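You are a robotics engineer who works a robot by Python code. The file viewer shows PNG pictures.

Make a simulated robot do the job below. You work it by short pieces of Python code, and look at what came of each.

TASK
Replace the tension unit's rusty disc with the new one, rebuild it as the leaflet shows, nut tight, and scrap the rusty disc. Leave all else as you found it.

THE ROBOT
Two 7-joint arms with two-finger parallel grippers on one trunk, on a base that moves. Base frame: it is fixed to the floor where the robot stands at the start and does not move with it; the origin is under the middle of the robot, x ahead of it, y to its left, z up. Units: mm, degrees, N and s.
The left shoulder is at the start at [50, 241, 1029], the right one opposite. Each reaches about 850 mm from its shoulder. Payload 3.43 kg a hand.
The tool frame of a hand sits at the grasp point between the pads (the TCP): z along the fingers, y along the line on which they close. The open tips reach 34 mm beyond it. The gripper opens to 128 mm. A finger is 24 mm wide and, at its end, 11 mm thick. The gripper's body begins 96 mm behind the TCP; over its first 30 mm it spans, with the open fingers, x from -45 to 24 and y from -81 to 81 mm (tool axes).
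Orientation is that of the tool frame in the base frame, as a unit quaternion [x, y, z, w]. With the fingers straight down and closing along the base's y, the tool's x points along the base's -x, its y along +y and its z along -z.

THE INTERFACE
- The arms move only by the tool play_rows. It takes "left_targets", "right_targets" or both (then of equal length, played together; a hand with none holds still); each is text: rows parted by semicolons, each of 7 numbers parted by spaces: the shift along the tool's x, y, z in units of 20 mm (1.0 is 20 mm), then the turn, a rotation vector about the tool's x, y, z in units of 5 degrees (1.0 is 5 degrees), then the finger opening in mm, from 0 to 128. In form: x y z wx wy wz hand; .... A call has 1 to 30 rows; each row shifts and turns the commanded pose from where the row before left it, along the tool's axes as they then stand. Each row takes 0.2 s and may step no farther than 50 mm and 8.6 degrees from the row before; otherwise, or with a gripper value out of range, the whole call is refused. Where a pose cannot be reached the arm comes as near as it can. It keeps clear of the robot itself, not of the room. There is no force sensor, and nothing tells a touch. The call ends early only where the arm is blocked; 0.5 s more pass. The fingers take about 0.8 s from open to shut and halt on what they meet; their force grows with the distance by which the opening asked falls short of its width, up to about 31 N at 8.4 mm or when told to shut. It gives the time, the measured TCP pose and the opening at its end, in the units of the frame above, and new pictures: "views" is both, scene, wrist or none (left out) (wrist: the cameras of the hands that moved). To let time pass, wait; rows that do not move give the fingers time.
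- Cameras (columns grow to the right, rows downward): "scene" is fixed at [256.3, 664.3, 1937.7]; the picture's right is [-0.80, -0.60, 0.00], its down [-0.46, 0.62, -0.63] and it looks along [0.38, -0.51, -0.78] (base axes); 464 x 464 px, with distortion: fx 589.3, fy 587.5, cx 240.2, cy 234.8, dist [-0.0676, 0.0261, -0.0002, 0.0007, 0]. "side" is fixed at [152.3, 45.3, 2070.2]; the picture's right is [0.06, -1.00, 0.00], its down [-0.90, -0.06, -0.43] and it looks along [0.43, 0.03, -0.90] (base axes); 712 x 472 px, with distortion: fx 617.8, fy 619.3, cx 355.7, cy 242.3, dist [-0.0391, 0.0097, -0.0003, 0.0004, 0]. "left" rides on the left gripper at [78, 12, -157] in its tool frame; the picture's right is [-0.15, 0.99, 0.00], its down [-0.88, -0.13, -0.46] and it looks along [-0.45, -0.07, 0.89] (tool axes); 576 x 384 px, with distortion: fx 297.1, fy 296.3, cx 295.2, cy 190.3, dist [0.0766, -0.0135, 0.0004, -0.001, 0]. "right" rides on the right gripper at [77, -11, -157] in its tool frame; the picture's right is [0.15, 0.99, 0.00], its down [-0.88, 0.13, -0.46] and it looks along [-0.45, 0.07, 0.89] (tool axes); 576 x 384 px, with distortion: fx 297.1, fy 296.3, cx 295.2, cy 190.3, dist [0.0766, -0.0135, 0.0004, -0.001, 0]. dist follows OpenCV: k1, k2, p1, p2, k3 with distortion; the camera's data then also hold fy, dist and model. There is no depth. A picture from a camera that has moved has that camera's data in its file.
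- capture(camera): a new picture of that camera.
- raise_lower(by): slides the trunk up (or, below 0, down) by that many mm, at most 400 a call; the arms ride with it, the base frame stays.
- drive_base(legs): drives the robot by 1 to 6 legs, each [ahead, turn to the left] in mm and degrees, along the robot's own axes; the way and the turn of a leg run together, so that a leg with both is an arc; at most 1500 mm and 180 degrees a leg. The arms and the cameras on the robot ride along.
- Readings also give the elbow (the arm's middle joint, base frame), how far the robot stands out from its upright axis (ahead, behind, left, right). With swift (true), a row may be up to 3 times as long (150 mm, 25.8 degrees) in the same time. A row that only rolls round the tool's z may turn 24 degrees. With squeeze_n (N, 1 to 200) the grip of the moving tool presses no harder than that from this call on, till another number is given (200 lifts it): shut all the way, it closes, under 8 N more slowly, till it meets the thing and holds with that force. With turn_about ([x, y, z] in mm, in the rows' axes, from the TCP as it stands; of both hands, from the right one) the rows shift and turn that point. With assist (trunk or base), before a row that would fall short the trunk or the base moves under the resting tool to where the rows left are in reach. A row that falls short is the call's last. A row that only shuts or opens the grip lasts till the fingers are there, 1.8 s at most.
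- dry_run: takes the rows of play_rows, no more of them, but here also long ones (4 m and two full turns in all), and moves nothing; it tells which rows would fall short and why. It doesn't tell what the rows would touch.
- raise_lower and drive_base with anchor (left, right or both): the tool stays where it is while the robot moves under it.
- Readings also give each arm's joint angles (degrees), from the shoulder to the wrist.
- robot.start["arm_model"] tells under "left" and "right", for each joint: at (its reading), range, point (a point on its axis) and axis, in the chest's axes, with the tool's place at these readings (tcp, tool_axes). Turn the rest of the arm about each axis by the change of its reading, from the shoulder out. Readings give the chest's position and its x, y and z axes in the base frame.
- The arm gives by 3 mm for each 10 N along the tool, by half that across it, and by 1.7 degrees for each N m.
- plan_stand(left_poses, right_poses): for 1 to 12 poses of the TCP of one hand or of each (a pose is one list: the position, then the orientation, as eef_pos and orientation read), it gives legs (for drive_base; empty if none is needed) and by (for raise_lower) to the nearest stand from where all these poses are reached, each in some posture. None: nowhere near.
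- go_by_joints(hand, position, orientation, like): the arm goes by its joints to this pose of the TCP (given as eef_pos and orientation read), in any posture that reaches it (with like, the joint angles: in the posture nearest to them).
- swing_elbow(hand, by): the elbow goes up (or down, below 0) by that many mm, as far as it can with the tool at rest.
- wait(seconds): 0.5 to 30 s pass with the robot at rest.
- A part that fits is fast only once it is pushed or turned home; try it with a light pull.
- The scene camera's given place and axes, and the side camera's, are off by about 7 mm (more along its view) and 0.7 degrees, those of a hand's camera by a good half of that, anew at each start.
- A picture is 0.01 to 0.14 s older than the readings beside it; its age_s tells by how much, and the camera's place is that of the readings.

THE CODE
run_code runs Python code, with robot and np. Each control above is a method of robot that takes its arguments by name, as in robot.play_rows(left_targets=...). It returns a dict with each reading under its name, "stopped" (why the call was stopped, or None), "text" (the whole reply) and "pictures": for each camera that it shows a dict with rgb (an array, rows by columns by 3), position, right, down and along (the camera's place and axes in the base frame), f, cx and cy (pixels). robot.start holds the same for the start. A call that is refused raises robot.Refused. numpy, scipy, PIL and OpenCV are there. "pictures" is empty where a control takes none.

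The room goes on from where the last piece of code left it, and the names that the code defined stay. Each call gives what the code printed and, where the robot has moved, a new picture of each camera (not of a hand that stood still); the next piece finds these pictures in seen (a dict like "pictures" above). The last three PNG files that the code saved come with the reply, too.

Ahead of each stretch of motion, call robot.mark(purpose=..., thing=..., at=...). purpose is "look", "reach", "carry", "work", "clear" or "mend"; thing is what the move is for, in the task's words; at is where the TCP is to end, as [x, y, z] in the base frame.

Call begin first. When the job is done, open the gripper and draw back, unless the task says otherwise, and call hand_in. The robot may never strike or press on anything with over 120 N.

Request:
begin()

```text
The code runs in /workdir/runs/start0.
t: 0.0
left_eef_pos: [431.0, 91.7, 1055.0]
left_orientation: [0.0, 1.0, 0.0, 0.001]
left_width: 127.9
left_joint angles: [117.0, 21.9, -78.8, 82.3, -66.2, 113.1, -112.1]
left_elbow: [310.7, 335.2, 1166.9]
right_eef_pos: [331.1, -170.3, 1093.6]
right_orientation: [0.002, 1.0, 0.001, 0.0]
right_width: 128.2
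right_joint angles: [129.2, 39.4, -79.9, 101.1, -49.9, 115.2, -106.0]
right_elbow: [241.8, -422.9, 1192.7]
trunk travel left (down, up): [-200.0, 201.0]
robot x, y, heading: [-0.8, -0.6, -0.1]
stands out: [476.0, 280.0, 405.0, 488.0]
chest position: [-0.7, -0.1, 1028.7]
chest axes: [[1.0, 0.0, 0.0], [0.0, 1.0, 0.0], [0.0, 0.0, 1.0]]
at 0 s; pictures: scene, right, left, side
```

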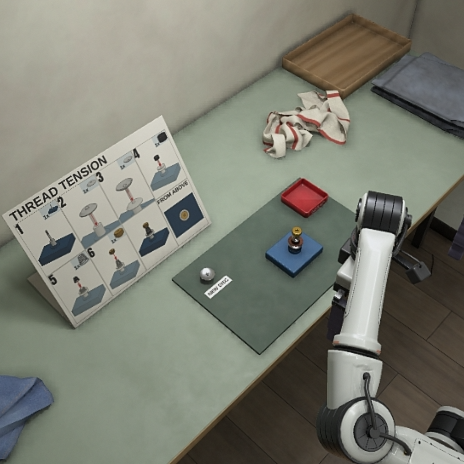

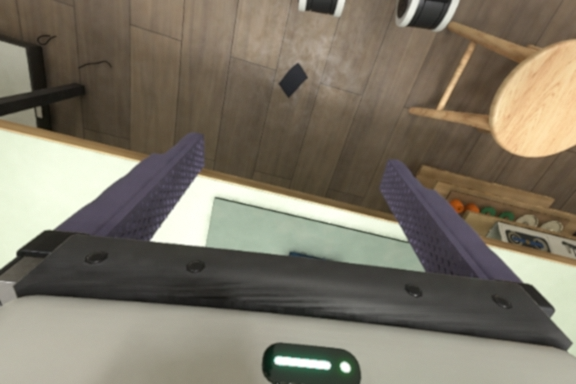

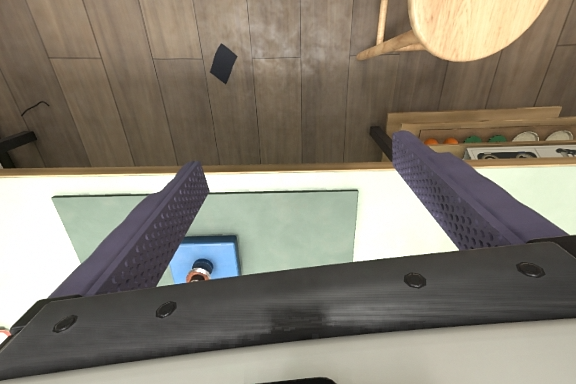

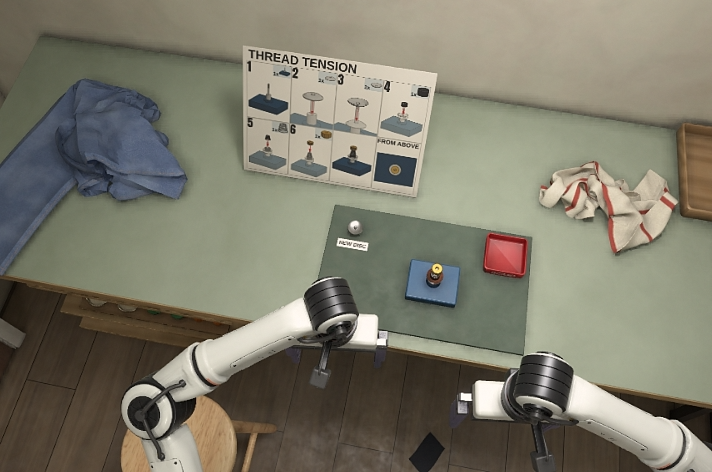

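```python
from PIL import Image
import cv2, json
S=robot.start
print(S.keys())
for k,v in S['pictures'].items():
    print(k,{a:(b if a!='rgb' else b.shape) for a,b in v.items()})
print(S['arm_model'])
def crop(img,box,sc,name):
    im=Image.fromarray(img).crop(box); im=im.resize((int(im.width*sc),int(im.height*sc)),Image.LANCZOS); im.save(name); return im
crop(S['pictures']['side']['rgb'],(235,35,445,205),6,'a.png')
crop(S['pictures']['scene']['rgb'],(0,105,220,335),5,'b.png')
crop(S['pictures']['side']['rgb'],(320,195,545,360),5,'c.png')
```

```text
dict_keys(['stopped', 'text', 't', 'left_eef_pos', 'left_orientation', 'left_width', 'left_joint angles', 'left_elbow', 'right_eef_pos', 'right_orientation', 'right_width', 'right_joint angles', 'right_elbow', 'trunk travel left (down, up)', 'robot x, y, heading', 'stands out', 'chest position', 'chest axes', 'pictures', 'arm_model'])
scene {'position': array([ 256.3,  664.3, 1937.7]), 'right': array([-0.8017, -0.5977,  0.    ]), 'down': array([-0.464 ,  0.6224, -0.6303]), 'along': array([ 0.3768, -0.5054, -0.7763]), 'f': 589.3, 'cx': 240.2, 'cy': 234.8, 'fy': 587.5, 'dist': array([-0.0676,  0.0261, -0.0002,  0.0007,  0.    ]), 'model': 'radial', 'age_s': 0.107, 'rgb': (464, 464, 3)}
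right {'position': array([ 253. , -183.6, 1250.5]), 'right': array([-1.458e-01,  9.893e-01,  6.000e-04]), 'down': array([0.8805, 0.1295, 0.456 ]), 'along': array([ 0.4509,  0.0671, -0.89  ]), 'f': 297.1, 'cx': 295.2, 'cy': 190.3, 'fy': 296.3, 'dist': array([ 0.0766, -0.0135,  0.0004, -0.001 ,  0.    ]), 'model': 'radial', 'age_s': 0.107, 'rgb': (384, 576, 3)}
left {'position': array([ 353.9,  104.2, 1212.8]), 'right': array([ 0.1445,  0.9895, -0.0013]), 'down': array([ 0.8809, -0.128 ,  0.4558]), 'along': array([ 0.4508, -0.0671, -0.8901]), 'f': 297.1, 'cx': 295.2, 'cy': 190.3, 'fy': 296.3, 'dist': array([ 0.0766, -0.0135,  0.0004, -0.001 ,  0.    ]), 'model': 'radial', 'age_s': 0.11, 'rgb': (384, 576, 3)}
side {'position': array([ 152.3,   45.3, 2070.2]), 'right': array([ 0.0633, -0.998 ,  0.    ]), 'down': array([-0.8998, -0.0571, -0.4325]), 'along': array([ 0.4316,  0.0274, -0.9016]), 'f': 617.8, 'cx': 355.7, 'cy': 242.3, 'fy': 619.3, 'dist': array([-0.0391,  0.0097, -0.0003,  0.0004,  0.    ]), 'model': 'radial', 'age_s': 0.089, 'rgb': (472, 712, 3)}
{'left': {'at': [116.99, 21.87, -78.79, 82.29, -66.17, 113.06, -112.07], 'range': [[-66.0, 170.0], [-23.0, 147.0], [-147.0, 147.0], [2.0, 144.0], [-164.0, 164.0], [-115.0, 115.0], [-172.0, 172.0]], 'point': [[50.0, 176.8, 0.0], [50.0, 241.2, 0.0], [126.9, 275.8, 39.2], [311.1, 338.4, 137.4], [360.1, 266.4, 182.5], [430.7, 92.6, 262.6], [430.7, 92.5, 207.6]], 'axis': [[0.0, -1.0, 0.0], [-0.4539, 0.0, 0.8911], [-0.827, -0.3724, -0.4212], [0.5098, -0.1805, -0.8412], [-0.346, 0.8522, -0.3925], [0.9265, 0.3764, 0.0005], [-0.0008, 0.0006, 1.0]], 'slides': [False, False, False, False, False, False, False], 'tcp': [430.8, 92.4, 26.6], 'tool_axes': [[-1.0, -0.0007, -0.0008], [-0.0007, 1.0, -0.0006], [0.0008, -0.0006, -1.0]]}, 'right':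 {'at': [129.25, 39.36, -79.91, 101.12, -49.86, 115.16, -105.97], 'range': [[-66.0, 170.0], [-23.0, 147.0], [-147.0, 147.0], [2.0, 144.0], [-164.0, 164.0], [-115.0, 115.0], [-172.0, 172.0]], 'point': [[50.0, -176.7, 0.0], [50.0, -241.1, 0.0], [105.7, -300.1, 45.5], [243.1, -422.5, 162.2], [280.3, -348.6, 214.8], [331.3, -171.3, 301.8], [331.3, -171.2, 246.8]], 'axis': [[0.0, -1.0, 0.0], [0.6326, 0.0, -0.7744], [0.5988, -0.6342, 0.4891], [-0.7089, -0.1354, 0.6922], [0.2503, 0.8692, 0.4264], [-0.9611, 0.2762, 0.001], [-0.0006, 0.0015, -1.0]], 'slides': [False, False, False, False, False, False, False], 'tcp': [331.2, -170.9, 65.8], 'tool_axes': [[-1.0, 0.0011, 0.0006], [0.0011, 1.0, 0.0015], [-0.0006, 0.0015, -1.0]]}}
at 0 s; pictures: a.png, b.png, c.png
```

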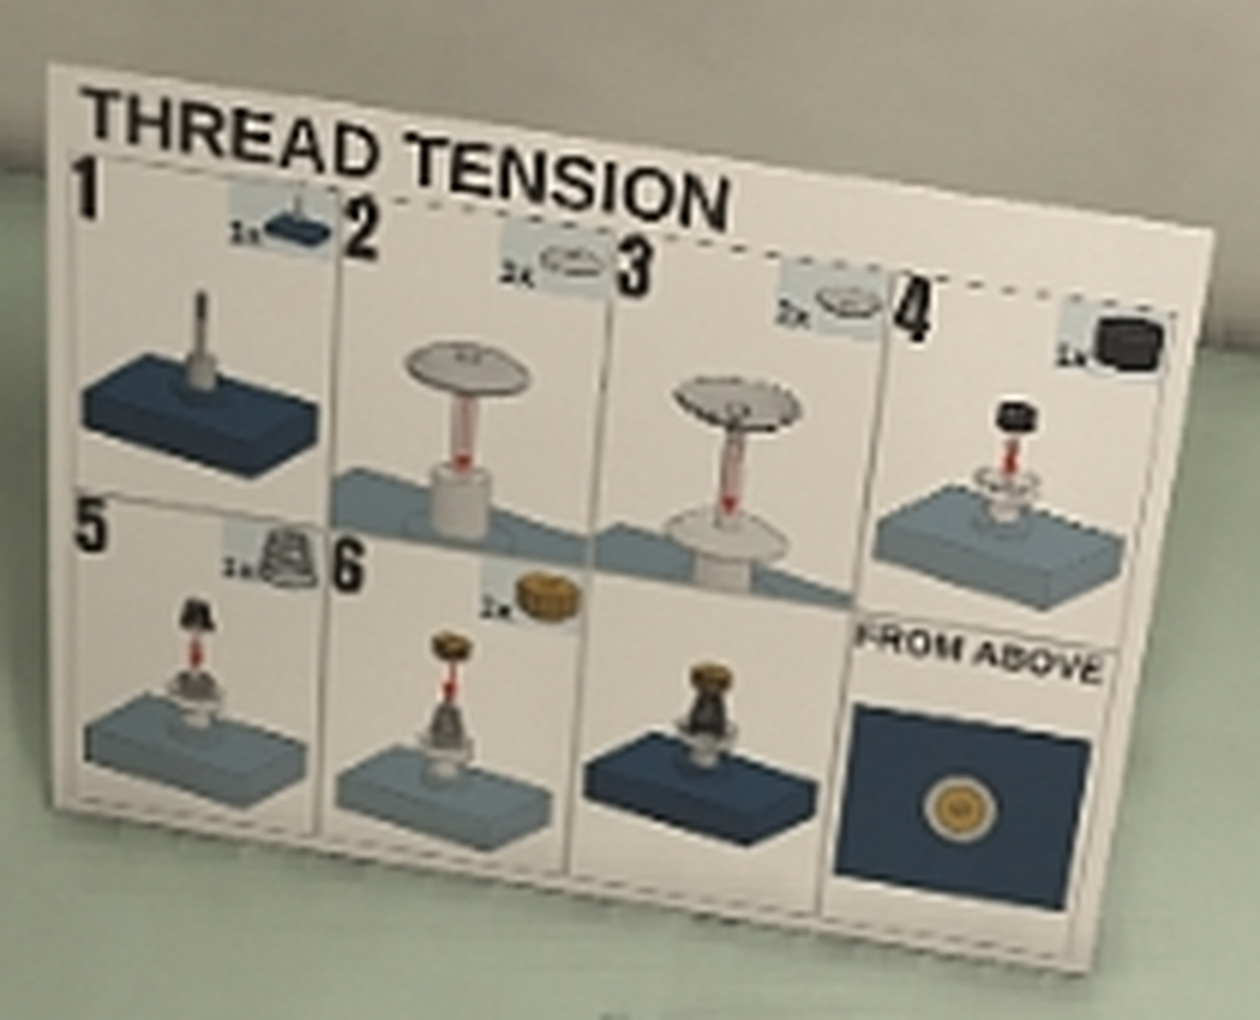

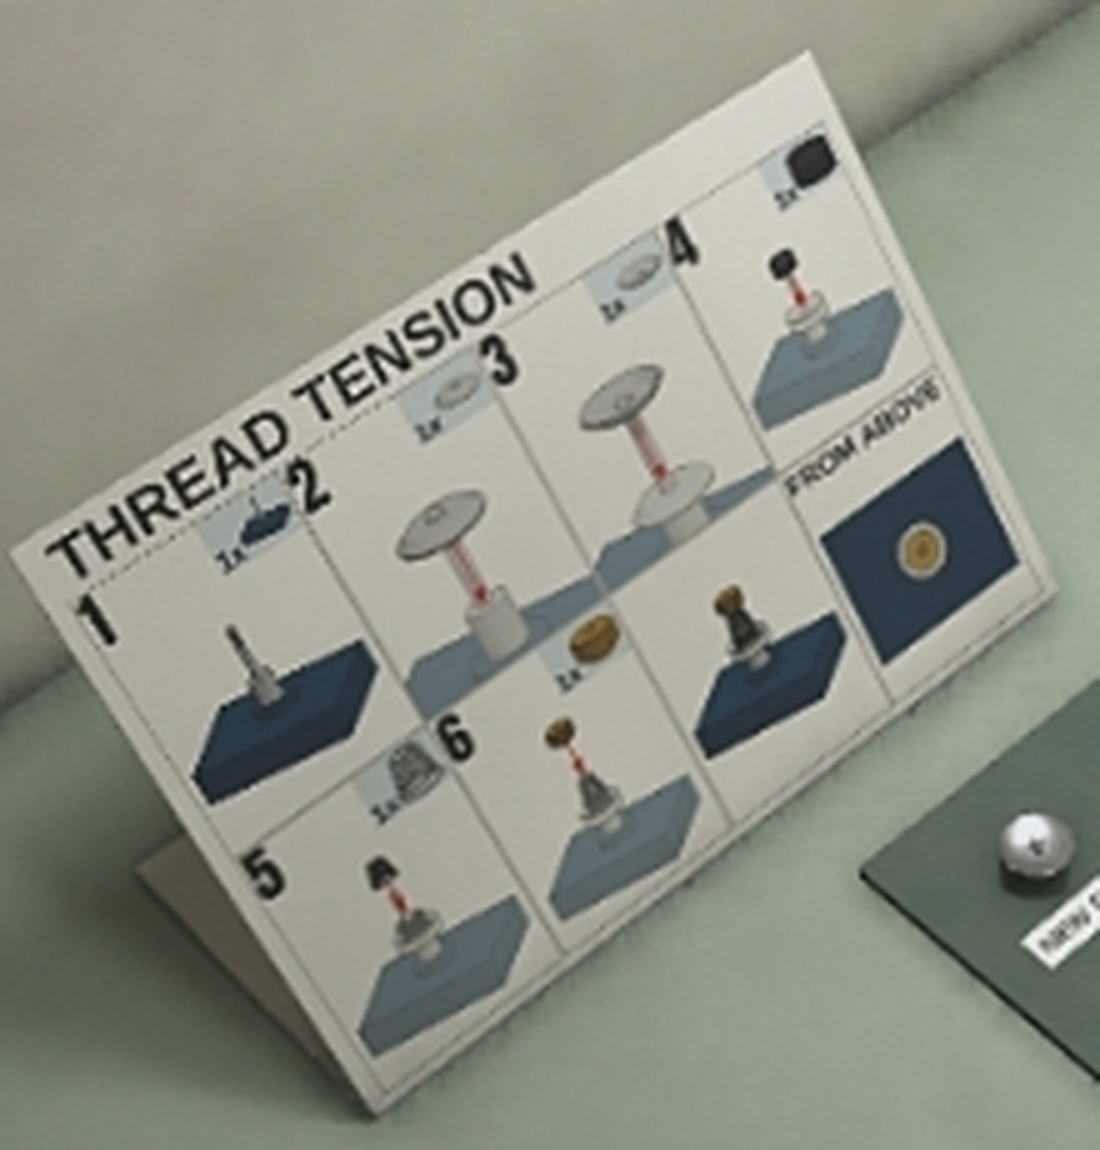

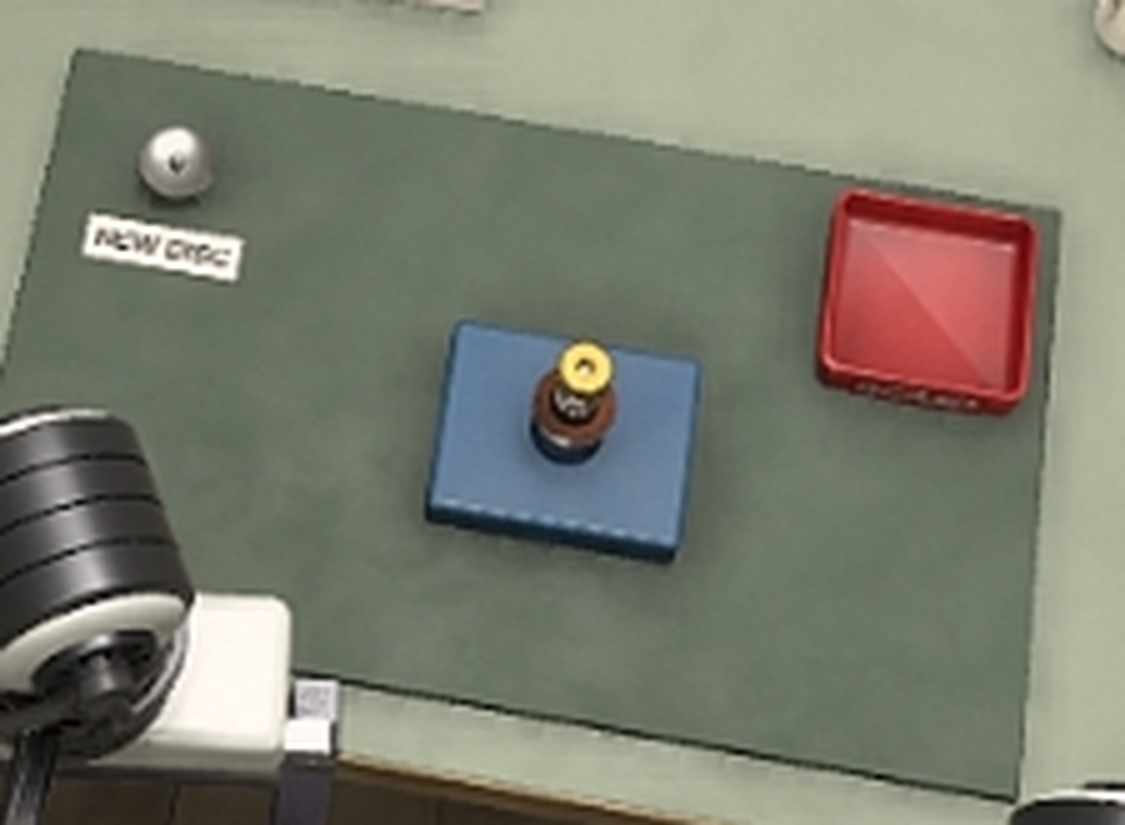

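```python
from scipy.spatial.transform import Rotation as Rot
from scipy.optimize import least_squares
def cap(cam):
    r=robot.capture(camera=cam)
    return r['pictures'][cam]
def avg(cam,n=8):
    ps=[cap(cam) for _ in range(n)]
    p=dict(ps[0]); p['f32']=np.mean([q['rgb'].astype(np.float32) for q in ps],0); p['rgb']=np.clip(p['f32']+.5,0,255).astype(np.uint8); return p
P0={c:avg(c) for c in ['side','scene','left','right']}
crop(P0['scene']['rgb'],(180,170,340,310),8,'a.png')
crop(P0['side']['rgb'],(330,210,470,320),9,'b.png')
crop(P0['left']['rgb'],(150,210,270,300),9,'c.png')
print(robot.capture(camera='side')['t'] if 't' in robot.capture(camera='side') else None)
```

```text
None
at 0 s; pictures: a.png, b.png, c.png
```

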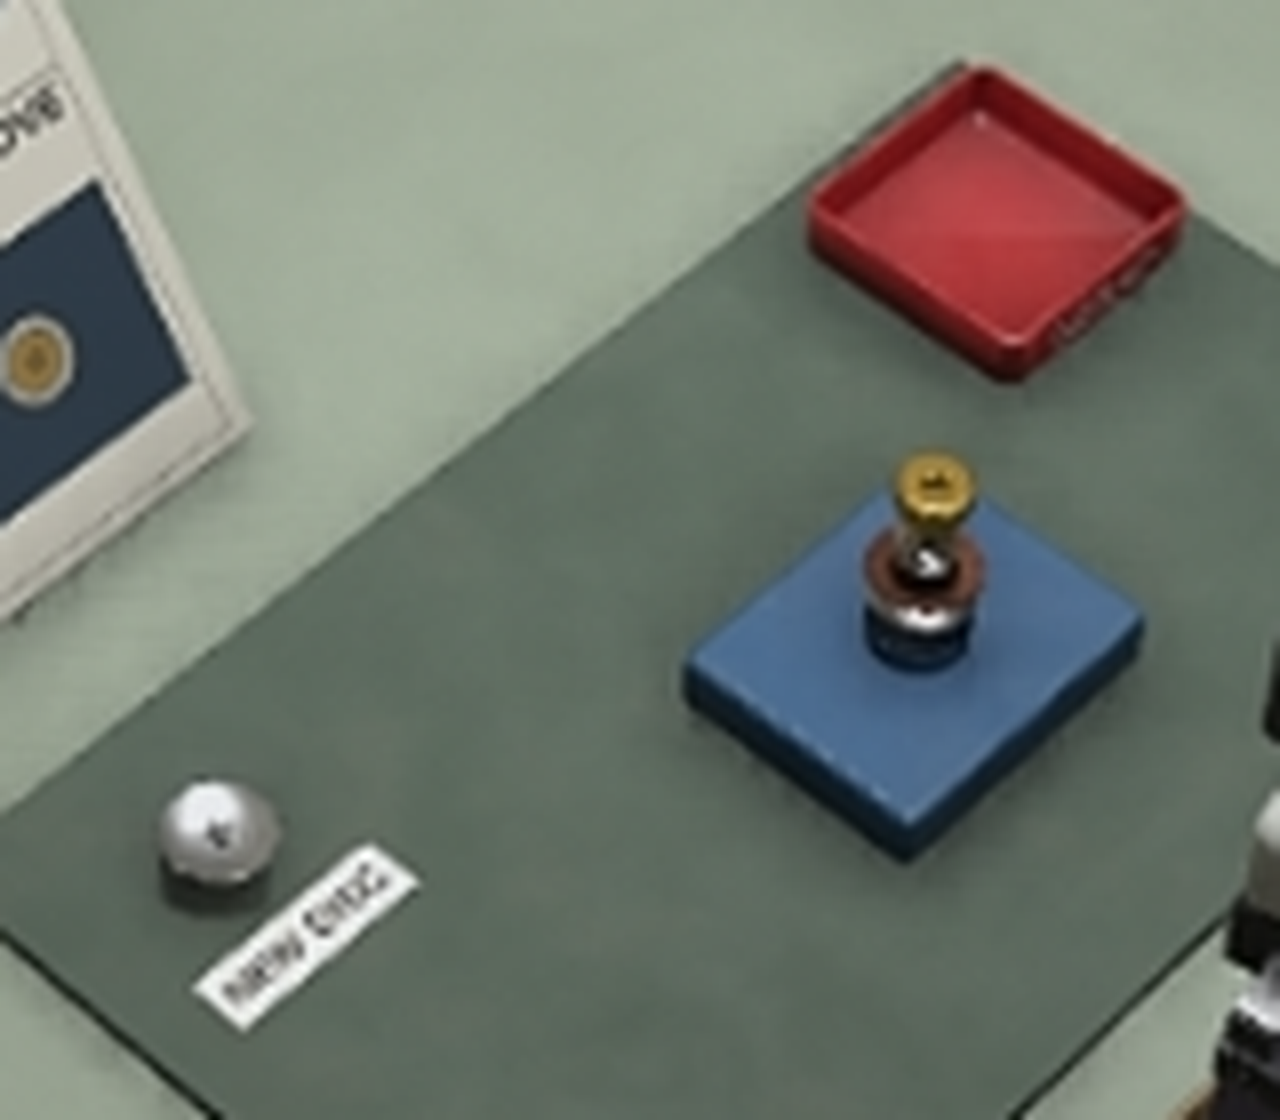

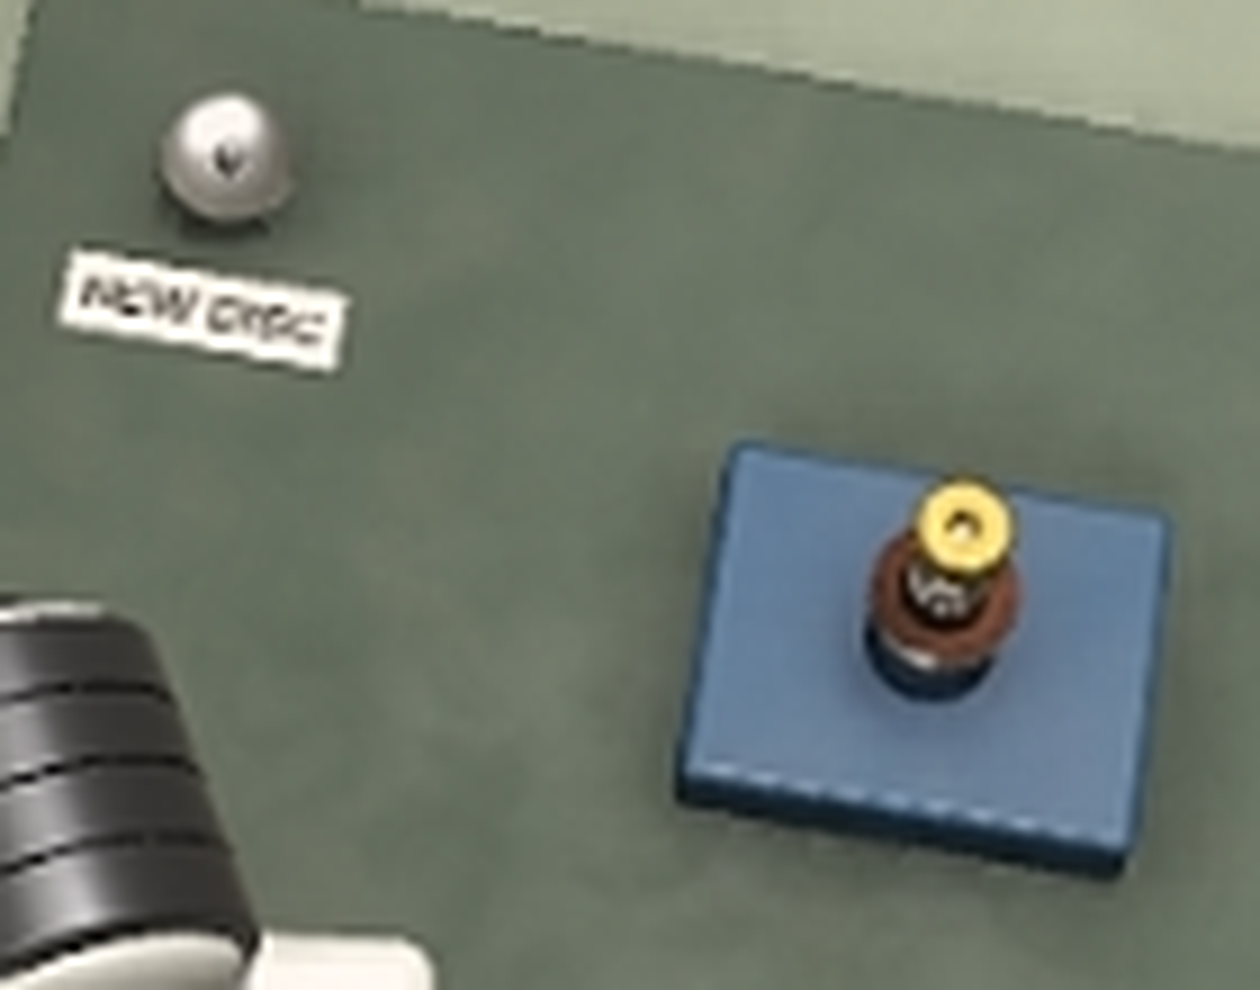

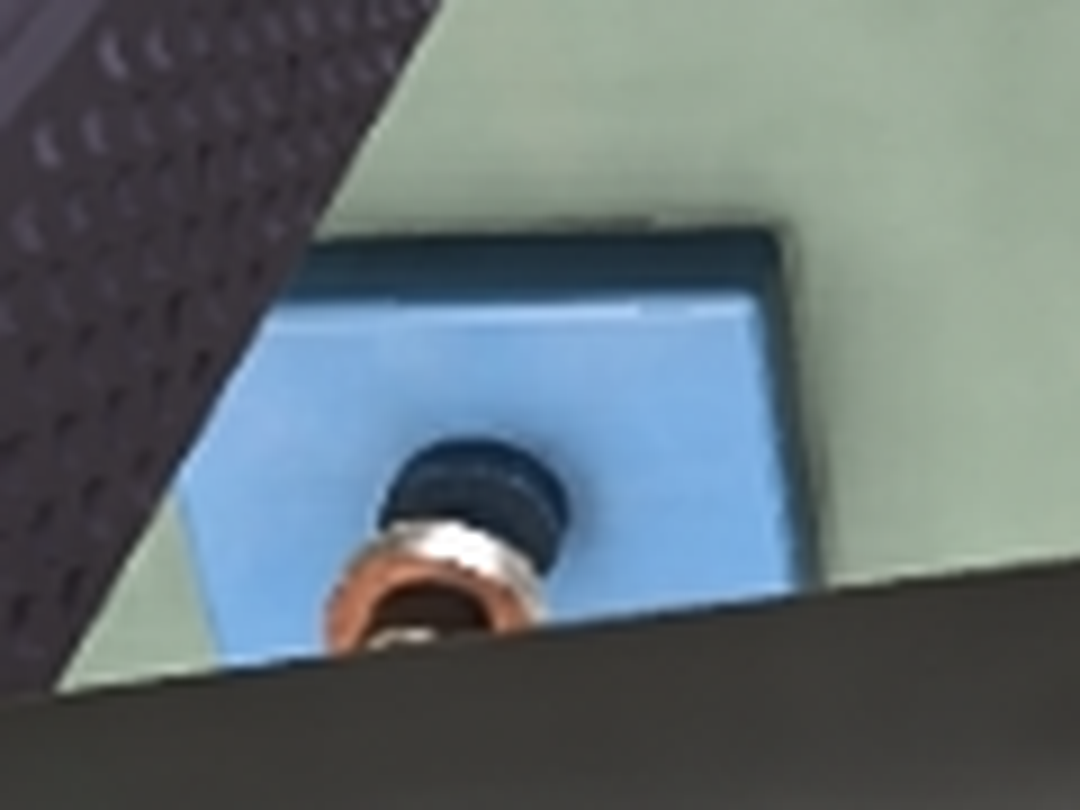

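```python
def K(p): return np.array([[p['f'],0,p['cx']],[0,p['fy'],p['cy']],[0,0,1]])
def Rc(p):
    M=np.array([p['right'],p['down'],p['along']],float).T
    U,_,Vt=np.linalg.svd(M); return U@Vt
def proj(p,X):
    X=np.atleast_2d(np.array(X,float)); c=(X-p['position'])@Rc(p)
    uv,_=cv2.projectPoints(c,np.zeros(3),np.zeros(3),K(p),np.array(p['dist'],float)); return uv.reshape(-1,2)
def ray(p,uv):
    n=cv2.undistortPointsIter(np.array([[uv]],float),K(p),np.array(p['dist'],float),None,None,(3,100,1e-10)).ravel()
    d=Rc(p)@np.array([n[0],n[1],1]); return np.array(p['position'],float),d/np.linalg.norm(d)
def atz(p,uv,z):
    o,d=ray(p,uv); return o+d*(z-o[2])/d[2]
def tri(obs):
    A=np.zeros((3,3));b=np.zeros(3);R=[]
    for p,uv in obs:
        o,d=ray(p,uv);M=np.eye(3)-np.outer(d,d);A+=M;b+=M@o;R.append((o,M))
    X=np.linalg.solve(A,b); return X,[float(np.linalg.norm(M@(X-o))) for o,M in R]
np.set_printoptions(precision=2,suppress=True,linewidth=150)
def sc(x,y): return (180+x/8-.5,170+y/8-.5)
def sd(x,y): return (330+x/9-.5,210+y/9-.5)
def sd5(x,y): return (320+x/5-.5,195+y/5-.5)
pts={'nut':(sc(935,485),sd(965,523)),'new':(sc(218,833),sd(228,157)),
'b_far_left':(sc(686,662),sd(735,442)),'b_near_left':(sc(908,825),sd(682,772)),'b_near_right':(sc(1143,615),sd(1130,848)),
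'b_near_left_bot':(sc(906,862),sd(678,802)),
'lab1':(sc(192,989),sd(72,250)),'lab2':(sc(245,1031),sd(57,321)),'lab3':(sc(421,882),sd(335,372)),'lab4':(sc(372,842),sd(350,296)),
'tray_nl':(sc(1012,345),sd5(822,352)),'tray_fl':(sc(810,210),sd5(843,192)),'tray_fr':(sc(982,66),sd5(1037,215)),'tray_nr':(sc(1186,203),sd5(1025,392)),
'rust':(sc(925,568),sd(945,598)),
'mat_fl':((172,279.3),sd5(77,49)),'mat_fr':(sc(960,62),sd5(1061,210))}
for k,(a,b) in pts.items(): print(k,*tri([(P0['scene'],a),(P0['side'],b)]))
```

```text
nut [659.11 -87.8  915.05] [0.24641728541031666, 0.246417285410168]
new [780.71  86.99 839.42] [1.2672276554135655, 1.2672276554132036]
b_far_left [708.32 -40.35 843.89] [0.4489355625482401, 0.4489355625480346]
b_near_left [623.38 -30.09 843.87] [1.0727102783627342, 1.0727102783625158]
b_near_right [ 610.48 -135.23  843.62] [0.48041730061034466, 0.4804173006105405]
b_near_left_bot [622.77 -30.49 825.53] [1.0947868172481703, 1.0947868172481219]
lab1 [760.74 124.79 822.8 ] [1.2729024076680795, 1.2729024076681896]
lab2 [740.25 126.99 823.31] [0.8305321759880856, 0.8305321759878459]
lab3 [730.92  57.32 823.69] [1.1714102368283446, 1.1714102368286388]
lab4 [751.03  54.78 824.31] [0.6530886158536323, 0.6530886158537181]
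tray_nl [ 697.96 -196.45  851.06] [1.527838476192473, 1.5278384761926653]
tray_fl [ 779.64 -208.86  846.87] [0.1363625699592276, 0.13636256995927715]
tray_fr [ 771.14 -293.57  849.18] [1.1255956575878774, 1.1255956575877302]
tray_nr [ 688.13 -284.92  844.67] [0.9526363216698251, 0.9526363216698056]
rust [658.11 -87.86 876.67] [1.5301673885401958, 1.5301673885402913]
mat_fl [844.76 137.39 820.79] [0.35386000023528597, 0.35386000023533487]
mat_fr [ 788.04 -311.52  824.94] [0.11910613294138918, 0.11910613294126832]
at 0 s; pictures: none, as the robot has not moved
```

```python
sdp=P0['side'];L=P0['left'];Rr=P0['right']
for uv in [(0,275),(240,321),(440,358),(712,404)]: print('edge',atz(sdp,uv,820))
for uv in [(0,172),(300,165),(560,160)]: print('edgeL',atz(L,uv,820))
for uv in [(322,8),(425,20),(410,112),(455,27),(420,170),(575,210),(415,185)]: print('floorR',uv,atz(Rr,uv,0),atz(Rr,uv,60))
for uv in [(358,57),(385,112),(560,107),(372,130),(225,62)]: print('floorL',uv,atz(L,uv,0))
print('stool seat',tri([(L,(478,63)),(sdp,(185,397))]), atz(sdp,(235,445),450),atz(sdp,(122,445),450),atz(L,(410,0),450),atz(L,(478,63),450))
print('stool foot',atz(sdp,(276,427),0))
print('leaflet',[atz(sdp,uv,822) for uv in [(243,170),(417,197)]])
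dn=[0,1,0,0]
rp=[[659,-88,940]+dn,[659,-88,1020]+dn,[735,-246,900]+dn,[781,87,865]+dn,[600,-220,860]+dn]
print(robot.plan_stand(right_poses=rp))
print(robot.plan_stand(left_poses=rp))
print(robot.plan_stand(right_poses=rp[:3],left_poses=[[781,87,865]+dn,[659,-88,1000]+dn,[659,-88,910]+dn]))
Image.fromarray(P0['left']['rgb']).resize((1152,768),Image.LANCZOS).save('a.png')
Image.fromarray(P0['right']['rgb']).resize((1152,768),Image.LANCZOS).save('b.png')
Image.fromarray(P0['side']['rgb']).resize((1424,944),Image.LANCZOS).save('c.png')
```

```text
edge [620.68 865.2  820.  ]
edge [551.03 316.39 820.  ]
edge [ 498.14 -107.05  820.  ]
edge [ 435.53 -657.65  820.  ]
edgeL [ 467.02 -319.33  820.  ]
edgeL [513.71  87.23 820.  ]
edgeL [558.57 435.07 820.  ]
floorR (322, 8) [ 156.05 -101.14    0.  ] [ 160.7 -105.1   60. ]
floorR (425, 20) [142.68 269.     0.  ] [147.97 247.28  60.  ]
floorR (410, 112) [458.87 325.08   0.  ] [449.   300.67  60.  ]
floorR (455, 27) [150.24 381.9    0.  ] [155.17 354.76  60.  ]
floorR (420, 170) [702.31 453.45   0.  ] [680.75 422.88  60.  ]
floorR (575, 210) [ 798.76 1214.29    0.  ] [ 772.58 1147.22   60.  ]
floorR (415, 185) [778.31 456.34   0.  ] [753.11 425.64  60.  ]
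floorL (358, 57) [455.03 321.35   0.  ]
floorL (385, 112) [670.69 419.41   0.  ]
floorL (560, 107) [ 757.83 1070.79    0.  ]
floorL (372, 130) [736.45 366.92   0.  ]
floorL (225, 62) [ 401.24 -166.76    0.  ]
stool seat (array([467.65, 518.54, 429.93]), [10.123050438083219, 10.123050438083123]) [342.99 363.09 450.  ] [322.78 650.01 450.  ] [326.71 352.66 450.  ] [474.65 510.12 450.  ]
stool foot [461.19 325.63   0.  ]
leaflet [array([922.72, 362.81, 822.  ]), array([875.07, -51.54, 822.  ])]
{'stopped': None, 'text': 'legs: [[300.0, 0.0], [0.0, 15.0]]\nby: 200.0', 'legs': [[300.0, 0.0], [0.0, 15.0]], 'by': 200.0, 'pictures': {}}
{'stopped': None, 'text': 'legs: [[0.0, -36.9], [375.0, 0.0], [0.0, 36.9]]\nby: 0.0', 'legs': [[0.0, -36.9], [375.0, 0.0], [0.0, 36.9]], 'by': 0.0, 'pictures': {}}
{'stopped': None, 'text': 'legs: [[0.0, -14.0], [309.2, 0.0], [0.0, 14.0]]\nby: 0.0', 'legs': [[0.0, -14.0], [309.2, 0.0], [0.0, 14.0]], 'by': 0.0, 'pictures': {}}
at 0 s; pictures: scene, side, a.png, b.png, c.png
```

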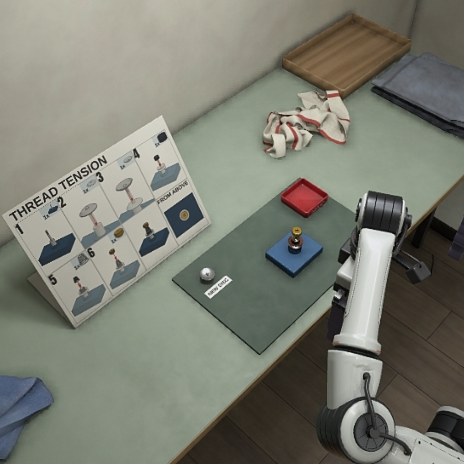

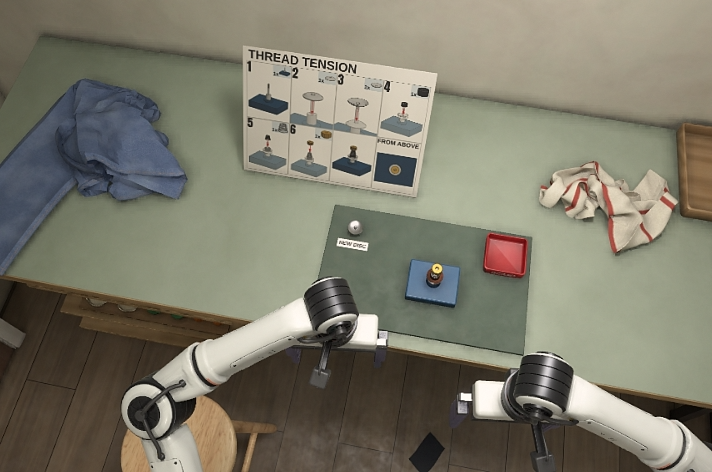

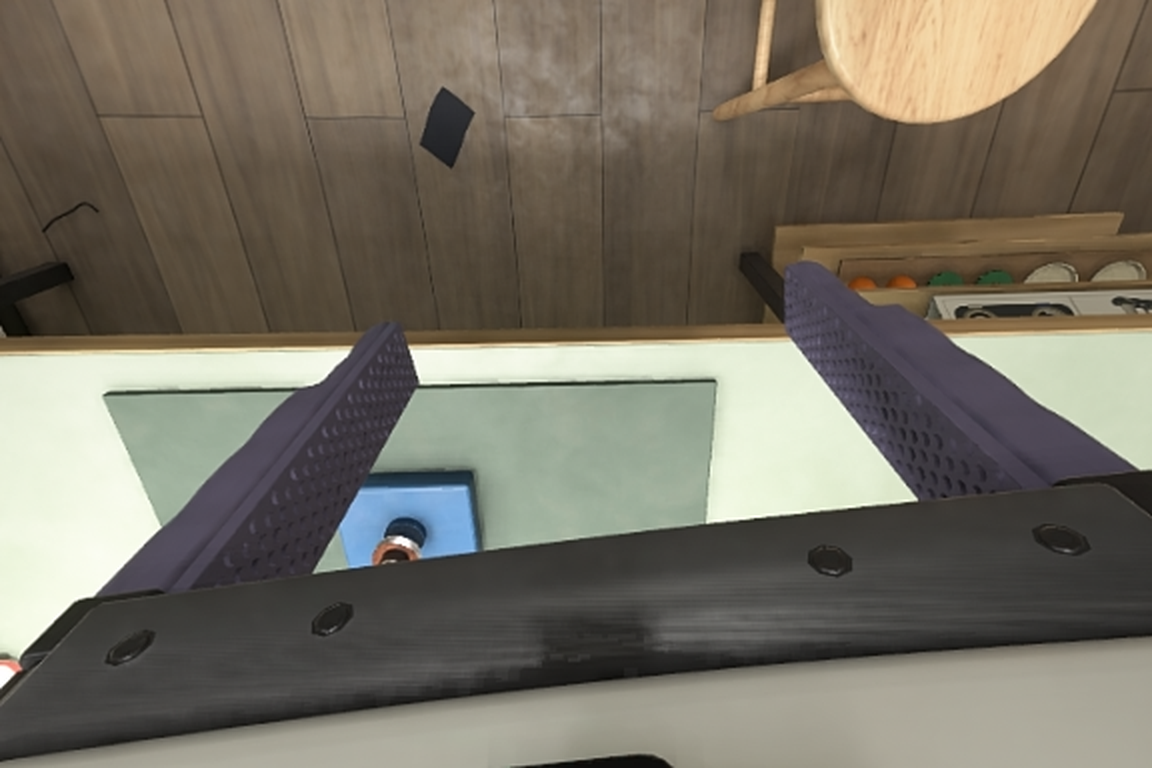

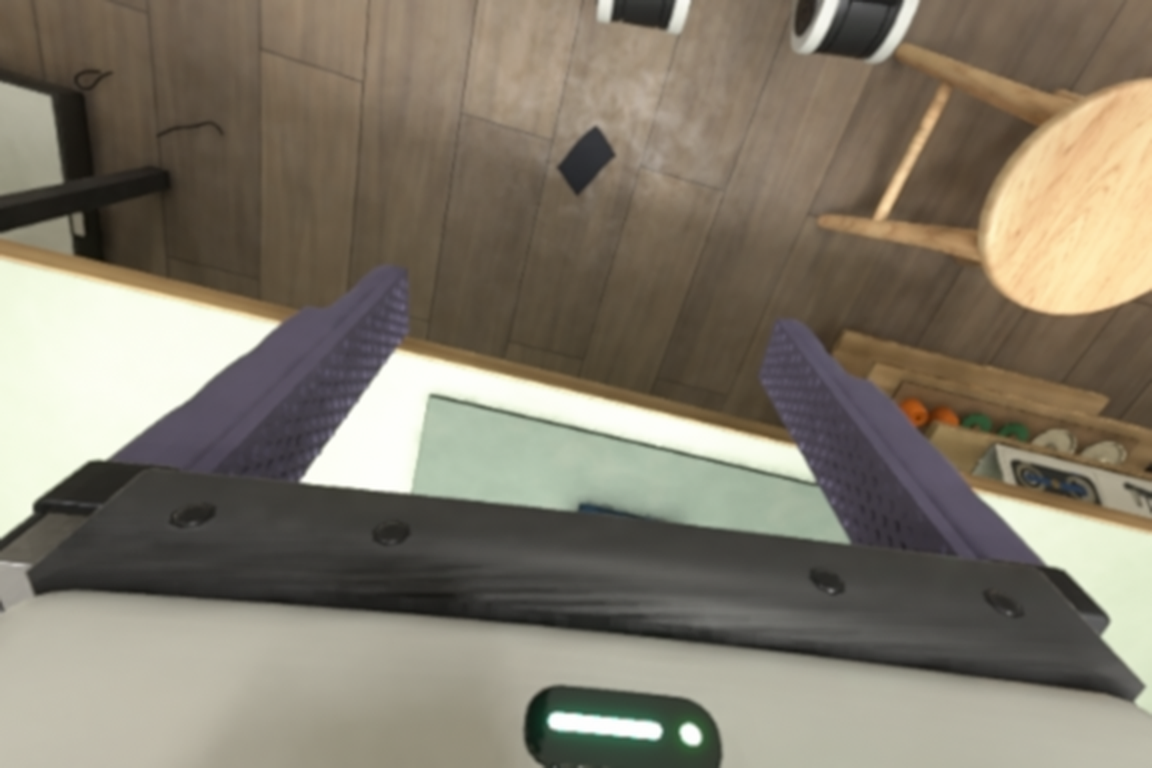

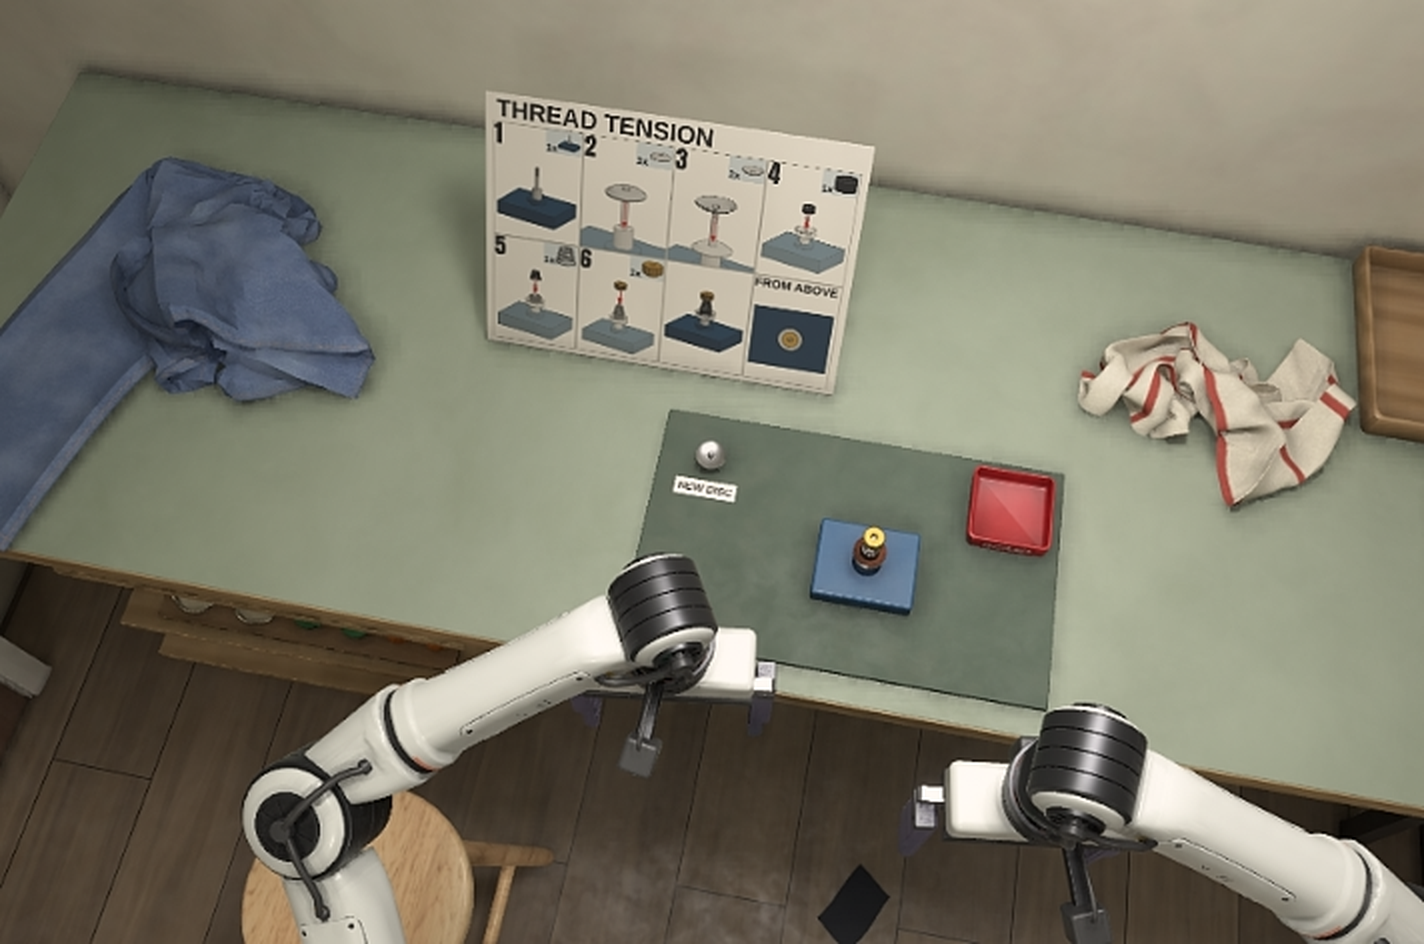

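```python
AM=S['arm_model']
def fk(hand,q,full=False):
    m=AM[hand]; R=np.eye(3); t=np.zeros(3); pts=[]
    for i in range(7):
        a=np.array(m['axis'][i]);a=a/np.linalg.norm(a); p=np.array(m['point'][i])
        pts.append(R@p+t)
        Ri=Rot.from_rotvec(a*np.radians(q[i]-m['at'][i])).as_matrix()
        t=R@(p-Ri@p)+t; R=R@Ri
    T=np.array(m['tool_axes']).T
    return (R@np.array(m['tcp'])+t, R@T)+((pts,) if full else ())
def Rz(d): return Rot.from_euler('z',d,degrees=True).as_matrix()
DOWN=np.diag([-1.,1,-1])
def ik(hand,p,R,q0):
    rg=np.array(AM[hand]['range'])
    def f(q):
        a,B=fk(hand,q); return np.r_[a-p,Rot.from_matrix(B@R.T).as_rotvec()*300,(q-q0)*0.01]
    r=least_squares(f,np.clip(q0,rg[:,0]+.1,rg[:,1]-.1),bounds=(rg[:,0],rg[:,1])); return r.x,np.linalg.norm(r.fun[:6])
q0=np.array(AM['left']['at'])
for d,h in [(255,-24),(240,-28),(270,-20)]:
    rad=d/np.radians(h); c=np.array([rad*np.sin(np.radians(h)),rad*(1-np.cos(np.radians(h))),1029])
    print(d,h,c)
    for n,p in dict(nut=[659,-88,940],up=[659,-88,990],scrap=[730,-240,880],scraphi=[730,-240,960],new=[781,87,868],lay=[640,50,860]).items():
        q,e=ik('left',Rz(-h)@(np.array(p)-c),Rz(-h)@Rz(h)@DOWN,q0); print('  ',n,q.round(0),round(e,1))
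print(tri([(P0['scene'],(162,115)),(P0['side'],(437.5,73))]))
```

```text
255 -24 [ 247.61  -52.63 1029.  ]
   nut [ 107.   37.  -82.  109.  -71.  102. -105.] 0.0
   up [ 112.   35.  -80.  104.  -66.  107. -106.] 0.0
   scrap [ 101.   10.  -90.   70.  -81.   95. -119.] 0.0
   scraphi [ 108.    7.  -87.   63.  -77.  103. -122.] 0.0
   new [ 101.   67.  -90.  105.  -83.   99. -141.] 0.0
   lay [ 102.   68.  -87.  134.  -77.   96. -113.] 0.0
240 -28 [ 230.56  -57.49 1029.  ]
   nut [ 107.   44.  -82.  111.  -71.  103. -110.] 0.0
   up [ 111.   41.  -79.  106.  -67.  109. -110.] 0.0
   scrap [ 100.   17.  -90.   73.  -81.   96. -123.] 0.0
   scraphi [ 107.   14.  -87.   66.  -77.  104. -126.] 0.0
   new [ 102.   73.  -90.  105.  -84.  100. -147.] 0.0
   lay [ 103.   75.  -88.  134.  -78.   98. -120.] 0.0
270 -20 [ 264.55  -46.65 1029.  ]
   nut [ 107.   31.  -82.  107.  -71.  101. -100.] 0.0
   up [ 112.   29.  -80.  102.  -66.  105. -102.] 0.0
   scrap [ 101.    3.  -90.   67.  -80.   95. -116.] 0.0
   scraphi [ 108.    0.  -87.   59.  -76.  102. -119.] 0.0
   new [ 100.   60.  -89.  105.  -82.   98. -134.] 0.0
   lay [ 101.   60.  -87.  133.  -77.   95. -106.] 0.0
(array([1021.59,  -67.87, 1080.39]), [0.8262193145294768, 0.8262193145293226])
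at 0 s; pictures: none, as the robot has not moved
```

```python
robot.mark(purpose="reach",thing="tension unit's nut",at=[679,-144,1055])
r=robot.drive_base(legs=[[255,-24]])
print(r['text'])
```

```text
t: 2.1
left_eef_pos: [680.4, -139.0, 1056.5]
left_orientation: [0.205, 0.979, -0.001, 0.0]
left_width: 127.9
left_joint angles: [117.0, 21.8, -78.8, 82.2, -66.2, 113.1, -112.2]
left_elbow: [666.1, 136.1, 1168.5]
right_eef_pos: [483.1, -341.4, 1094.7]
right_orientation: [0.205, 0.979, 0.001, -0.001]
right_width: 128.2
right_joint angles: [129.2, 39.3, -79.9, 100.9, -49.9, 115.2, -106.0]
right_elbow: [301.7, -535.3, 1191.0]
trunk travel left (down, up): [-200.0, 201.0]
robot x, y, heading: [249.3, -52.0, -23.5]
stands out: [476.0, 280.0, 405.0, 487.0]
chest position: [247.2, -50.4, 1028.8]
chest axes: [[0.9165, -0.4001, -0.0002], [0.4001, 0.9165, 0.0001], [0.0001, -0.0002, 1.0]]
at 2 s; pictures: scene, right, left, side
```

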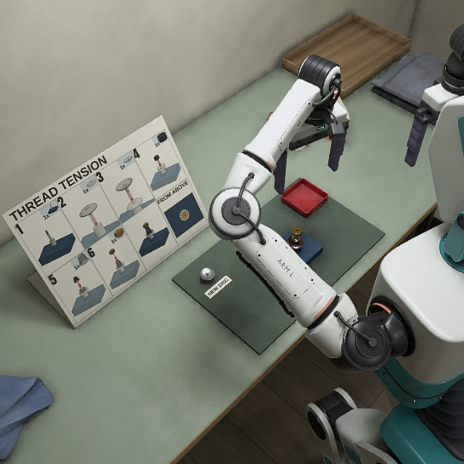

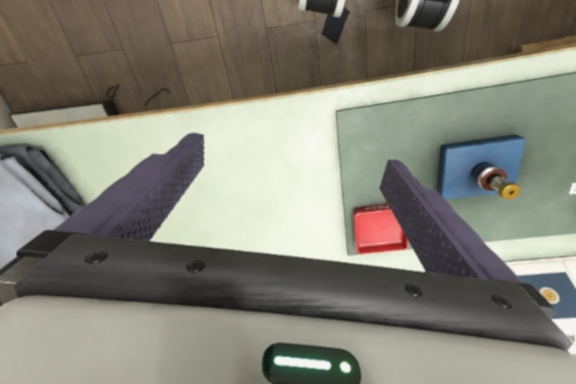

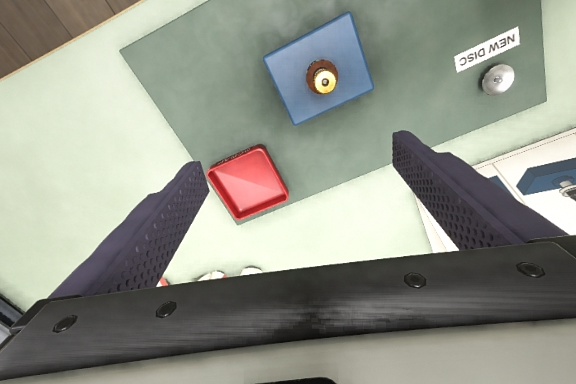

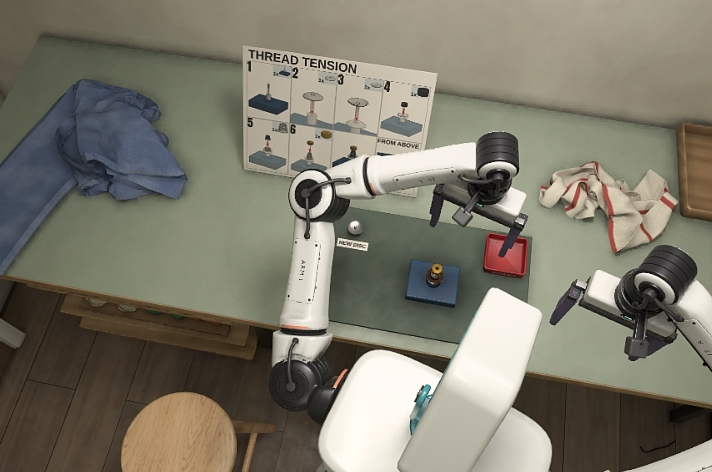

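```python
R1=r
P1={c:avg(c) for c in ['left','right']}
for c in P1: print(c,P1[c]['position'],P1[c]['right'],P1[c]['down'],P1[c]['along'])
crop(P1['left']['rgb'],(250,0,390,135),8,'a.png')
crop(P1['left']['rgb'],(440,15,560,115),10,'b.png')
crop(P1['right']['rgb'],(430,125,540,215),11,'c.png')
print({k:type(v) for k,v in r.items()}); print(r['left_eef_pos'],r['left_orientation'])
```

```text
left [ 614.3  -95.8 1213.4] [0.53 0.85 0.  ] [ 0.76 -0.47  0.46] [ 0.39 -0.24 -0.89]
right [ 406.  -321.9 1251.6] [0.26 0.97 0.  ] [ 0.86 -0.23  0.45] [ 0.44 -0.12 -0.89]
{'stopped': <class 'NoneType'>, 'text': <class 'str'>, 't': <class 'float'>, 'left_eef_pos': <class 'list'>, 'left_orientation': <class 'list'>, 'left_width': <class 'float'>, 'left_joint angles': <class 'list'>, 'left_elbow': <class 'list'>, 'right_eef_pos': <class 'list'>, 'right_orientation': <class 'list'>, 'right_width': <class 'float'>, 'right_joint angles': <class 'list'>, 'right_elbow': <class 'list'>, 'trunk travel left (down, up)': <class 'list'>, 'robot x, y, heading': <class 'list'>, 'stands out': <class 'list'>, 'chest position': <class 'list'>, 'chest axes': <class 'list'>, 'pictures': <class 'dict'>}
[680.4, -139.0, 1056.5] [0.205, 0.979, -0.001, 0.0]
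at 2 s; pictures: a.png, b.png, c.png
```

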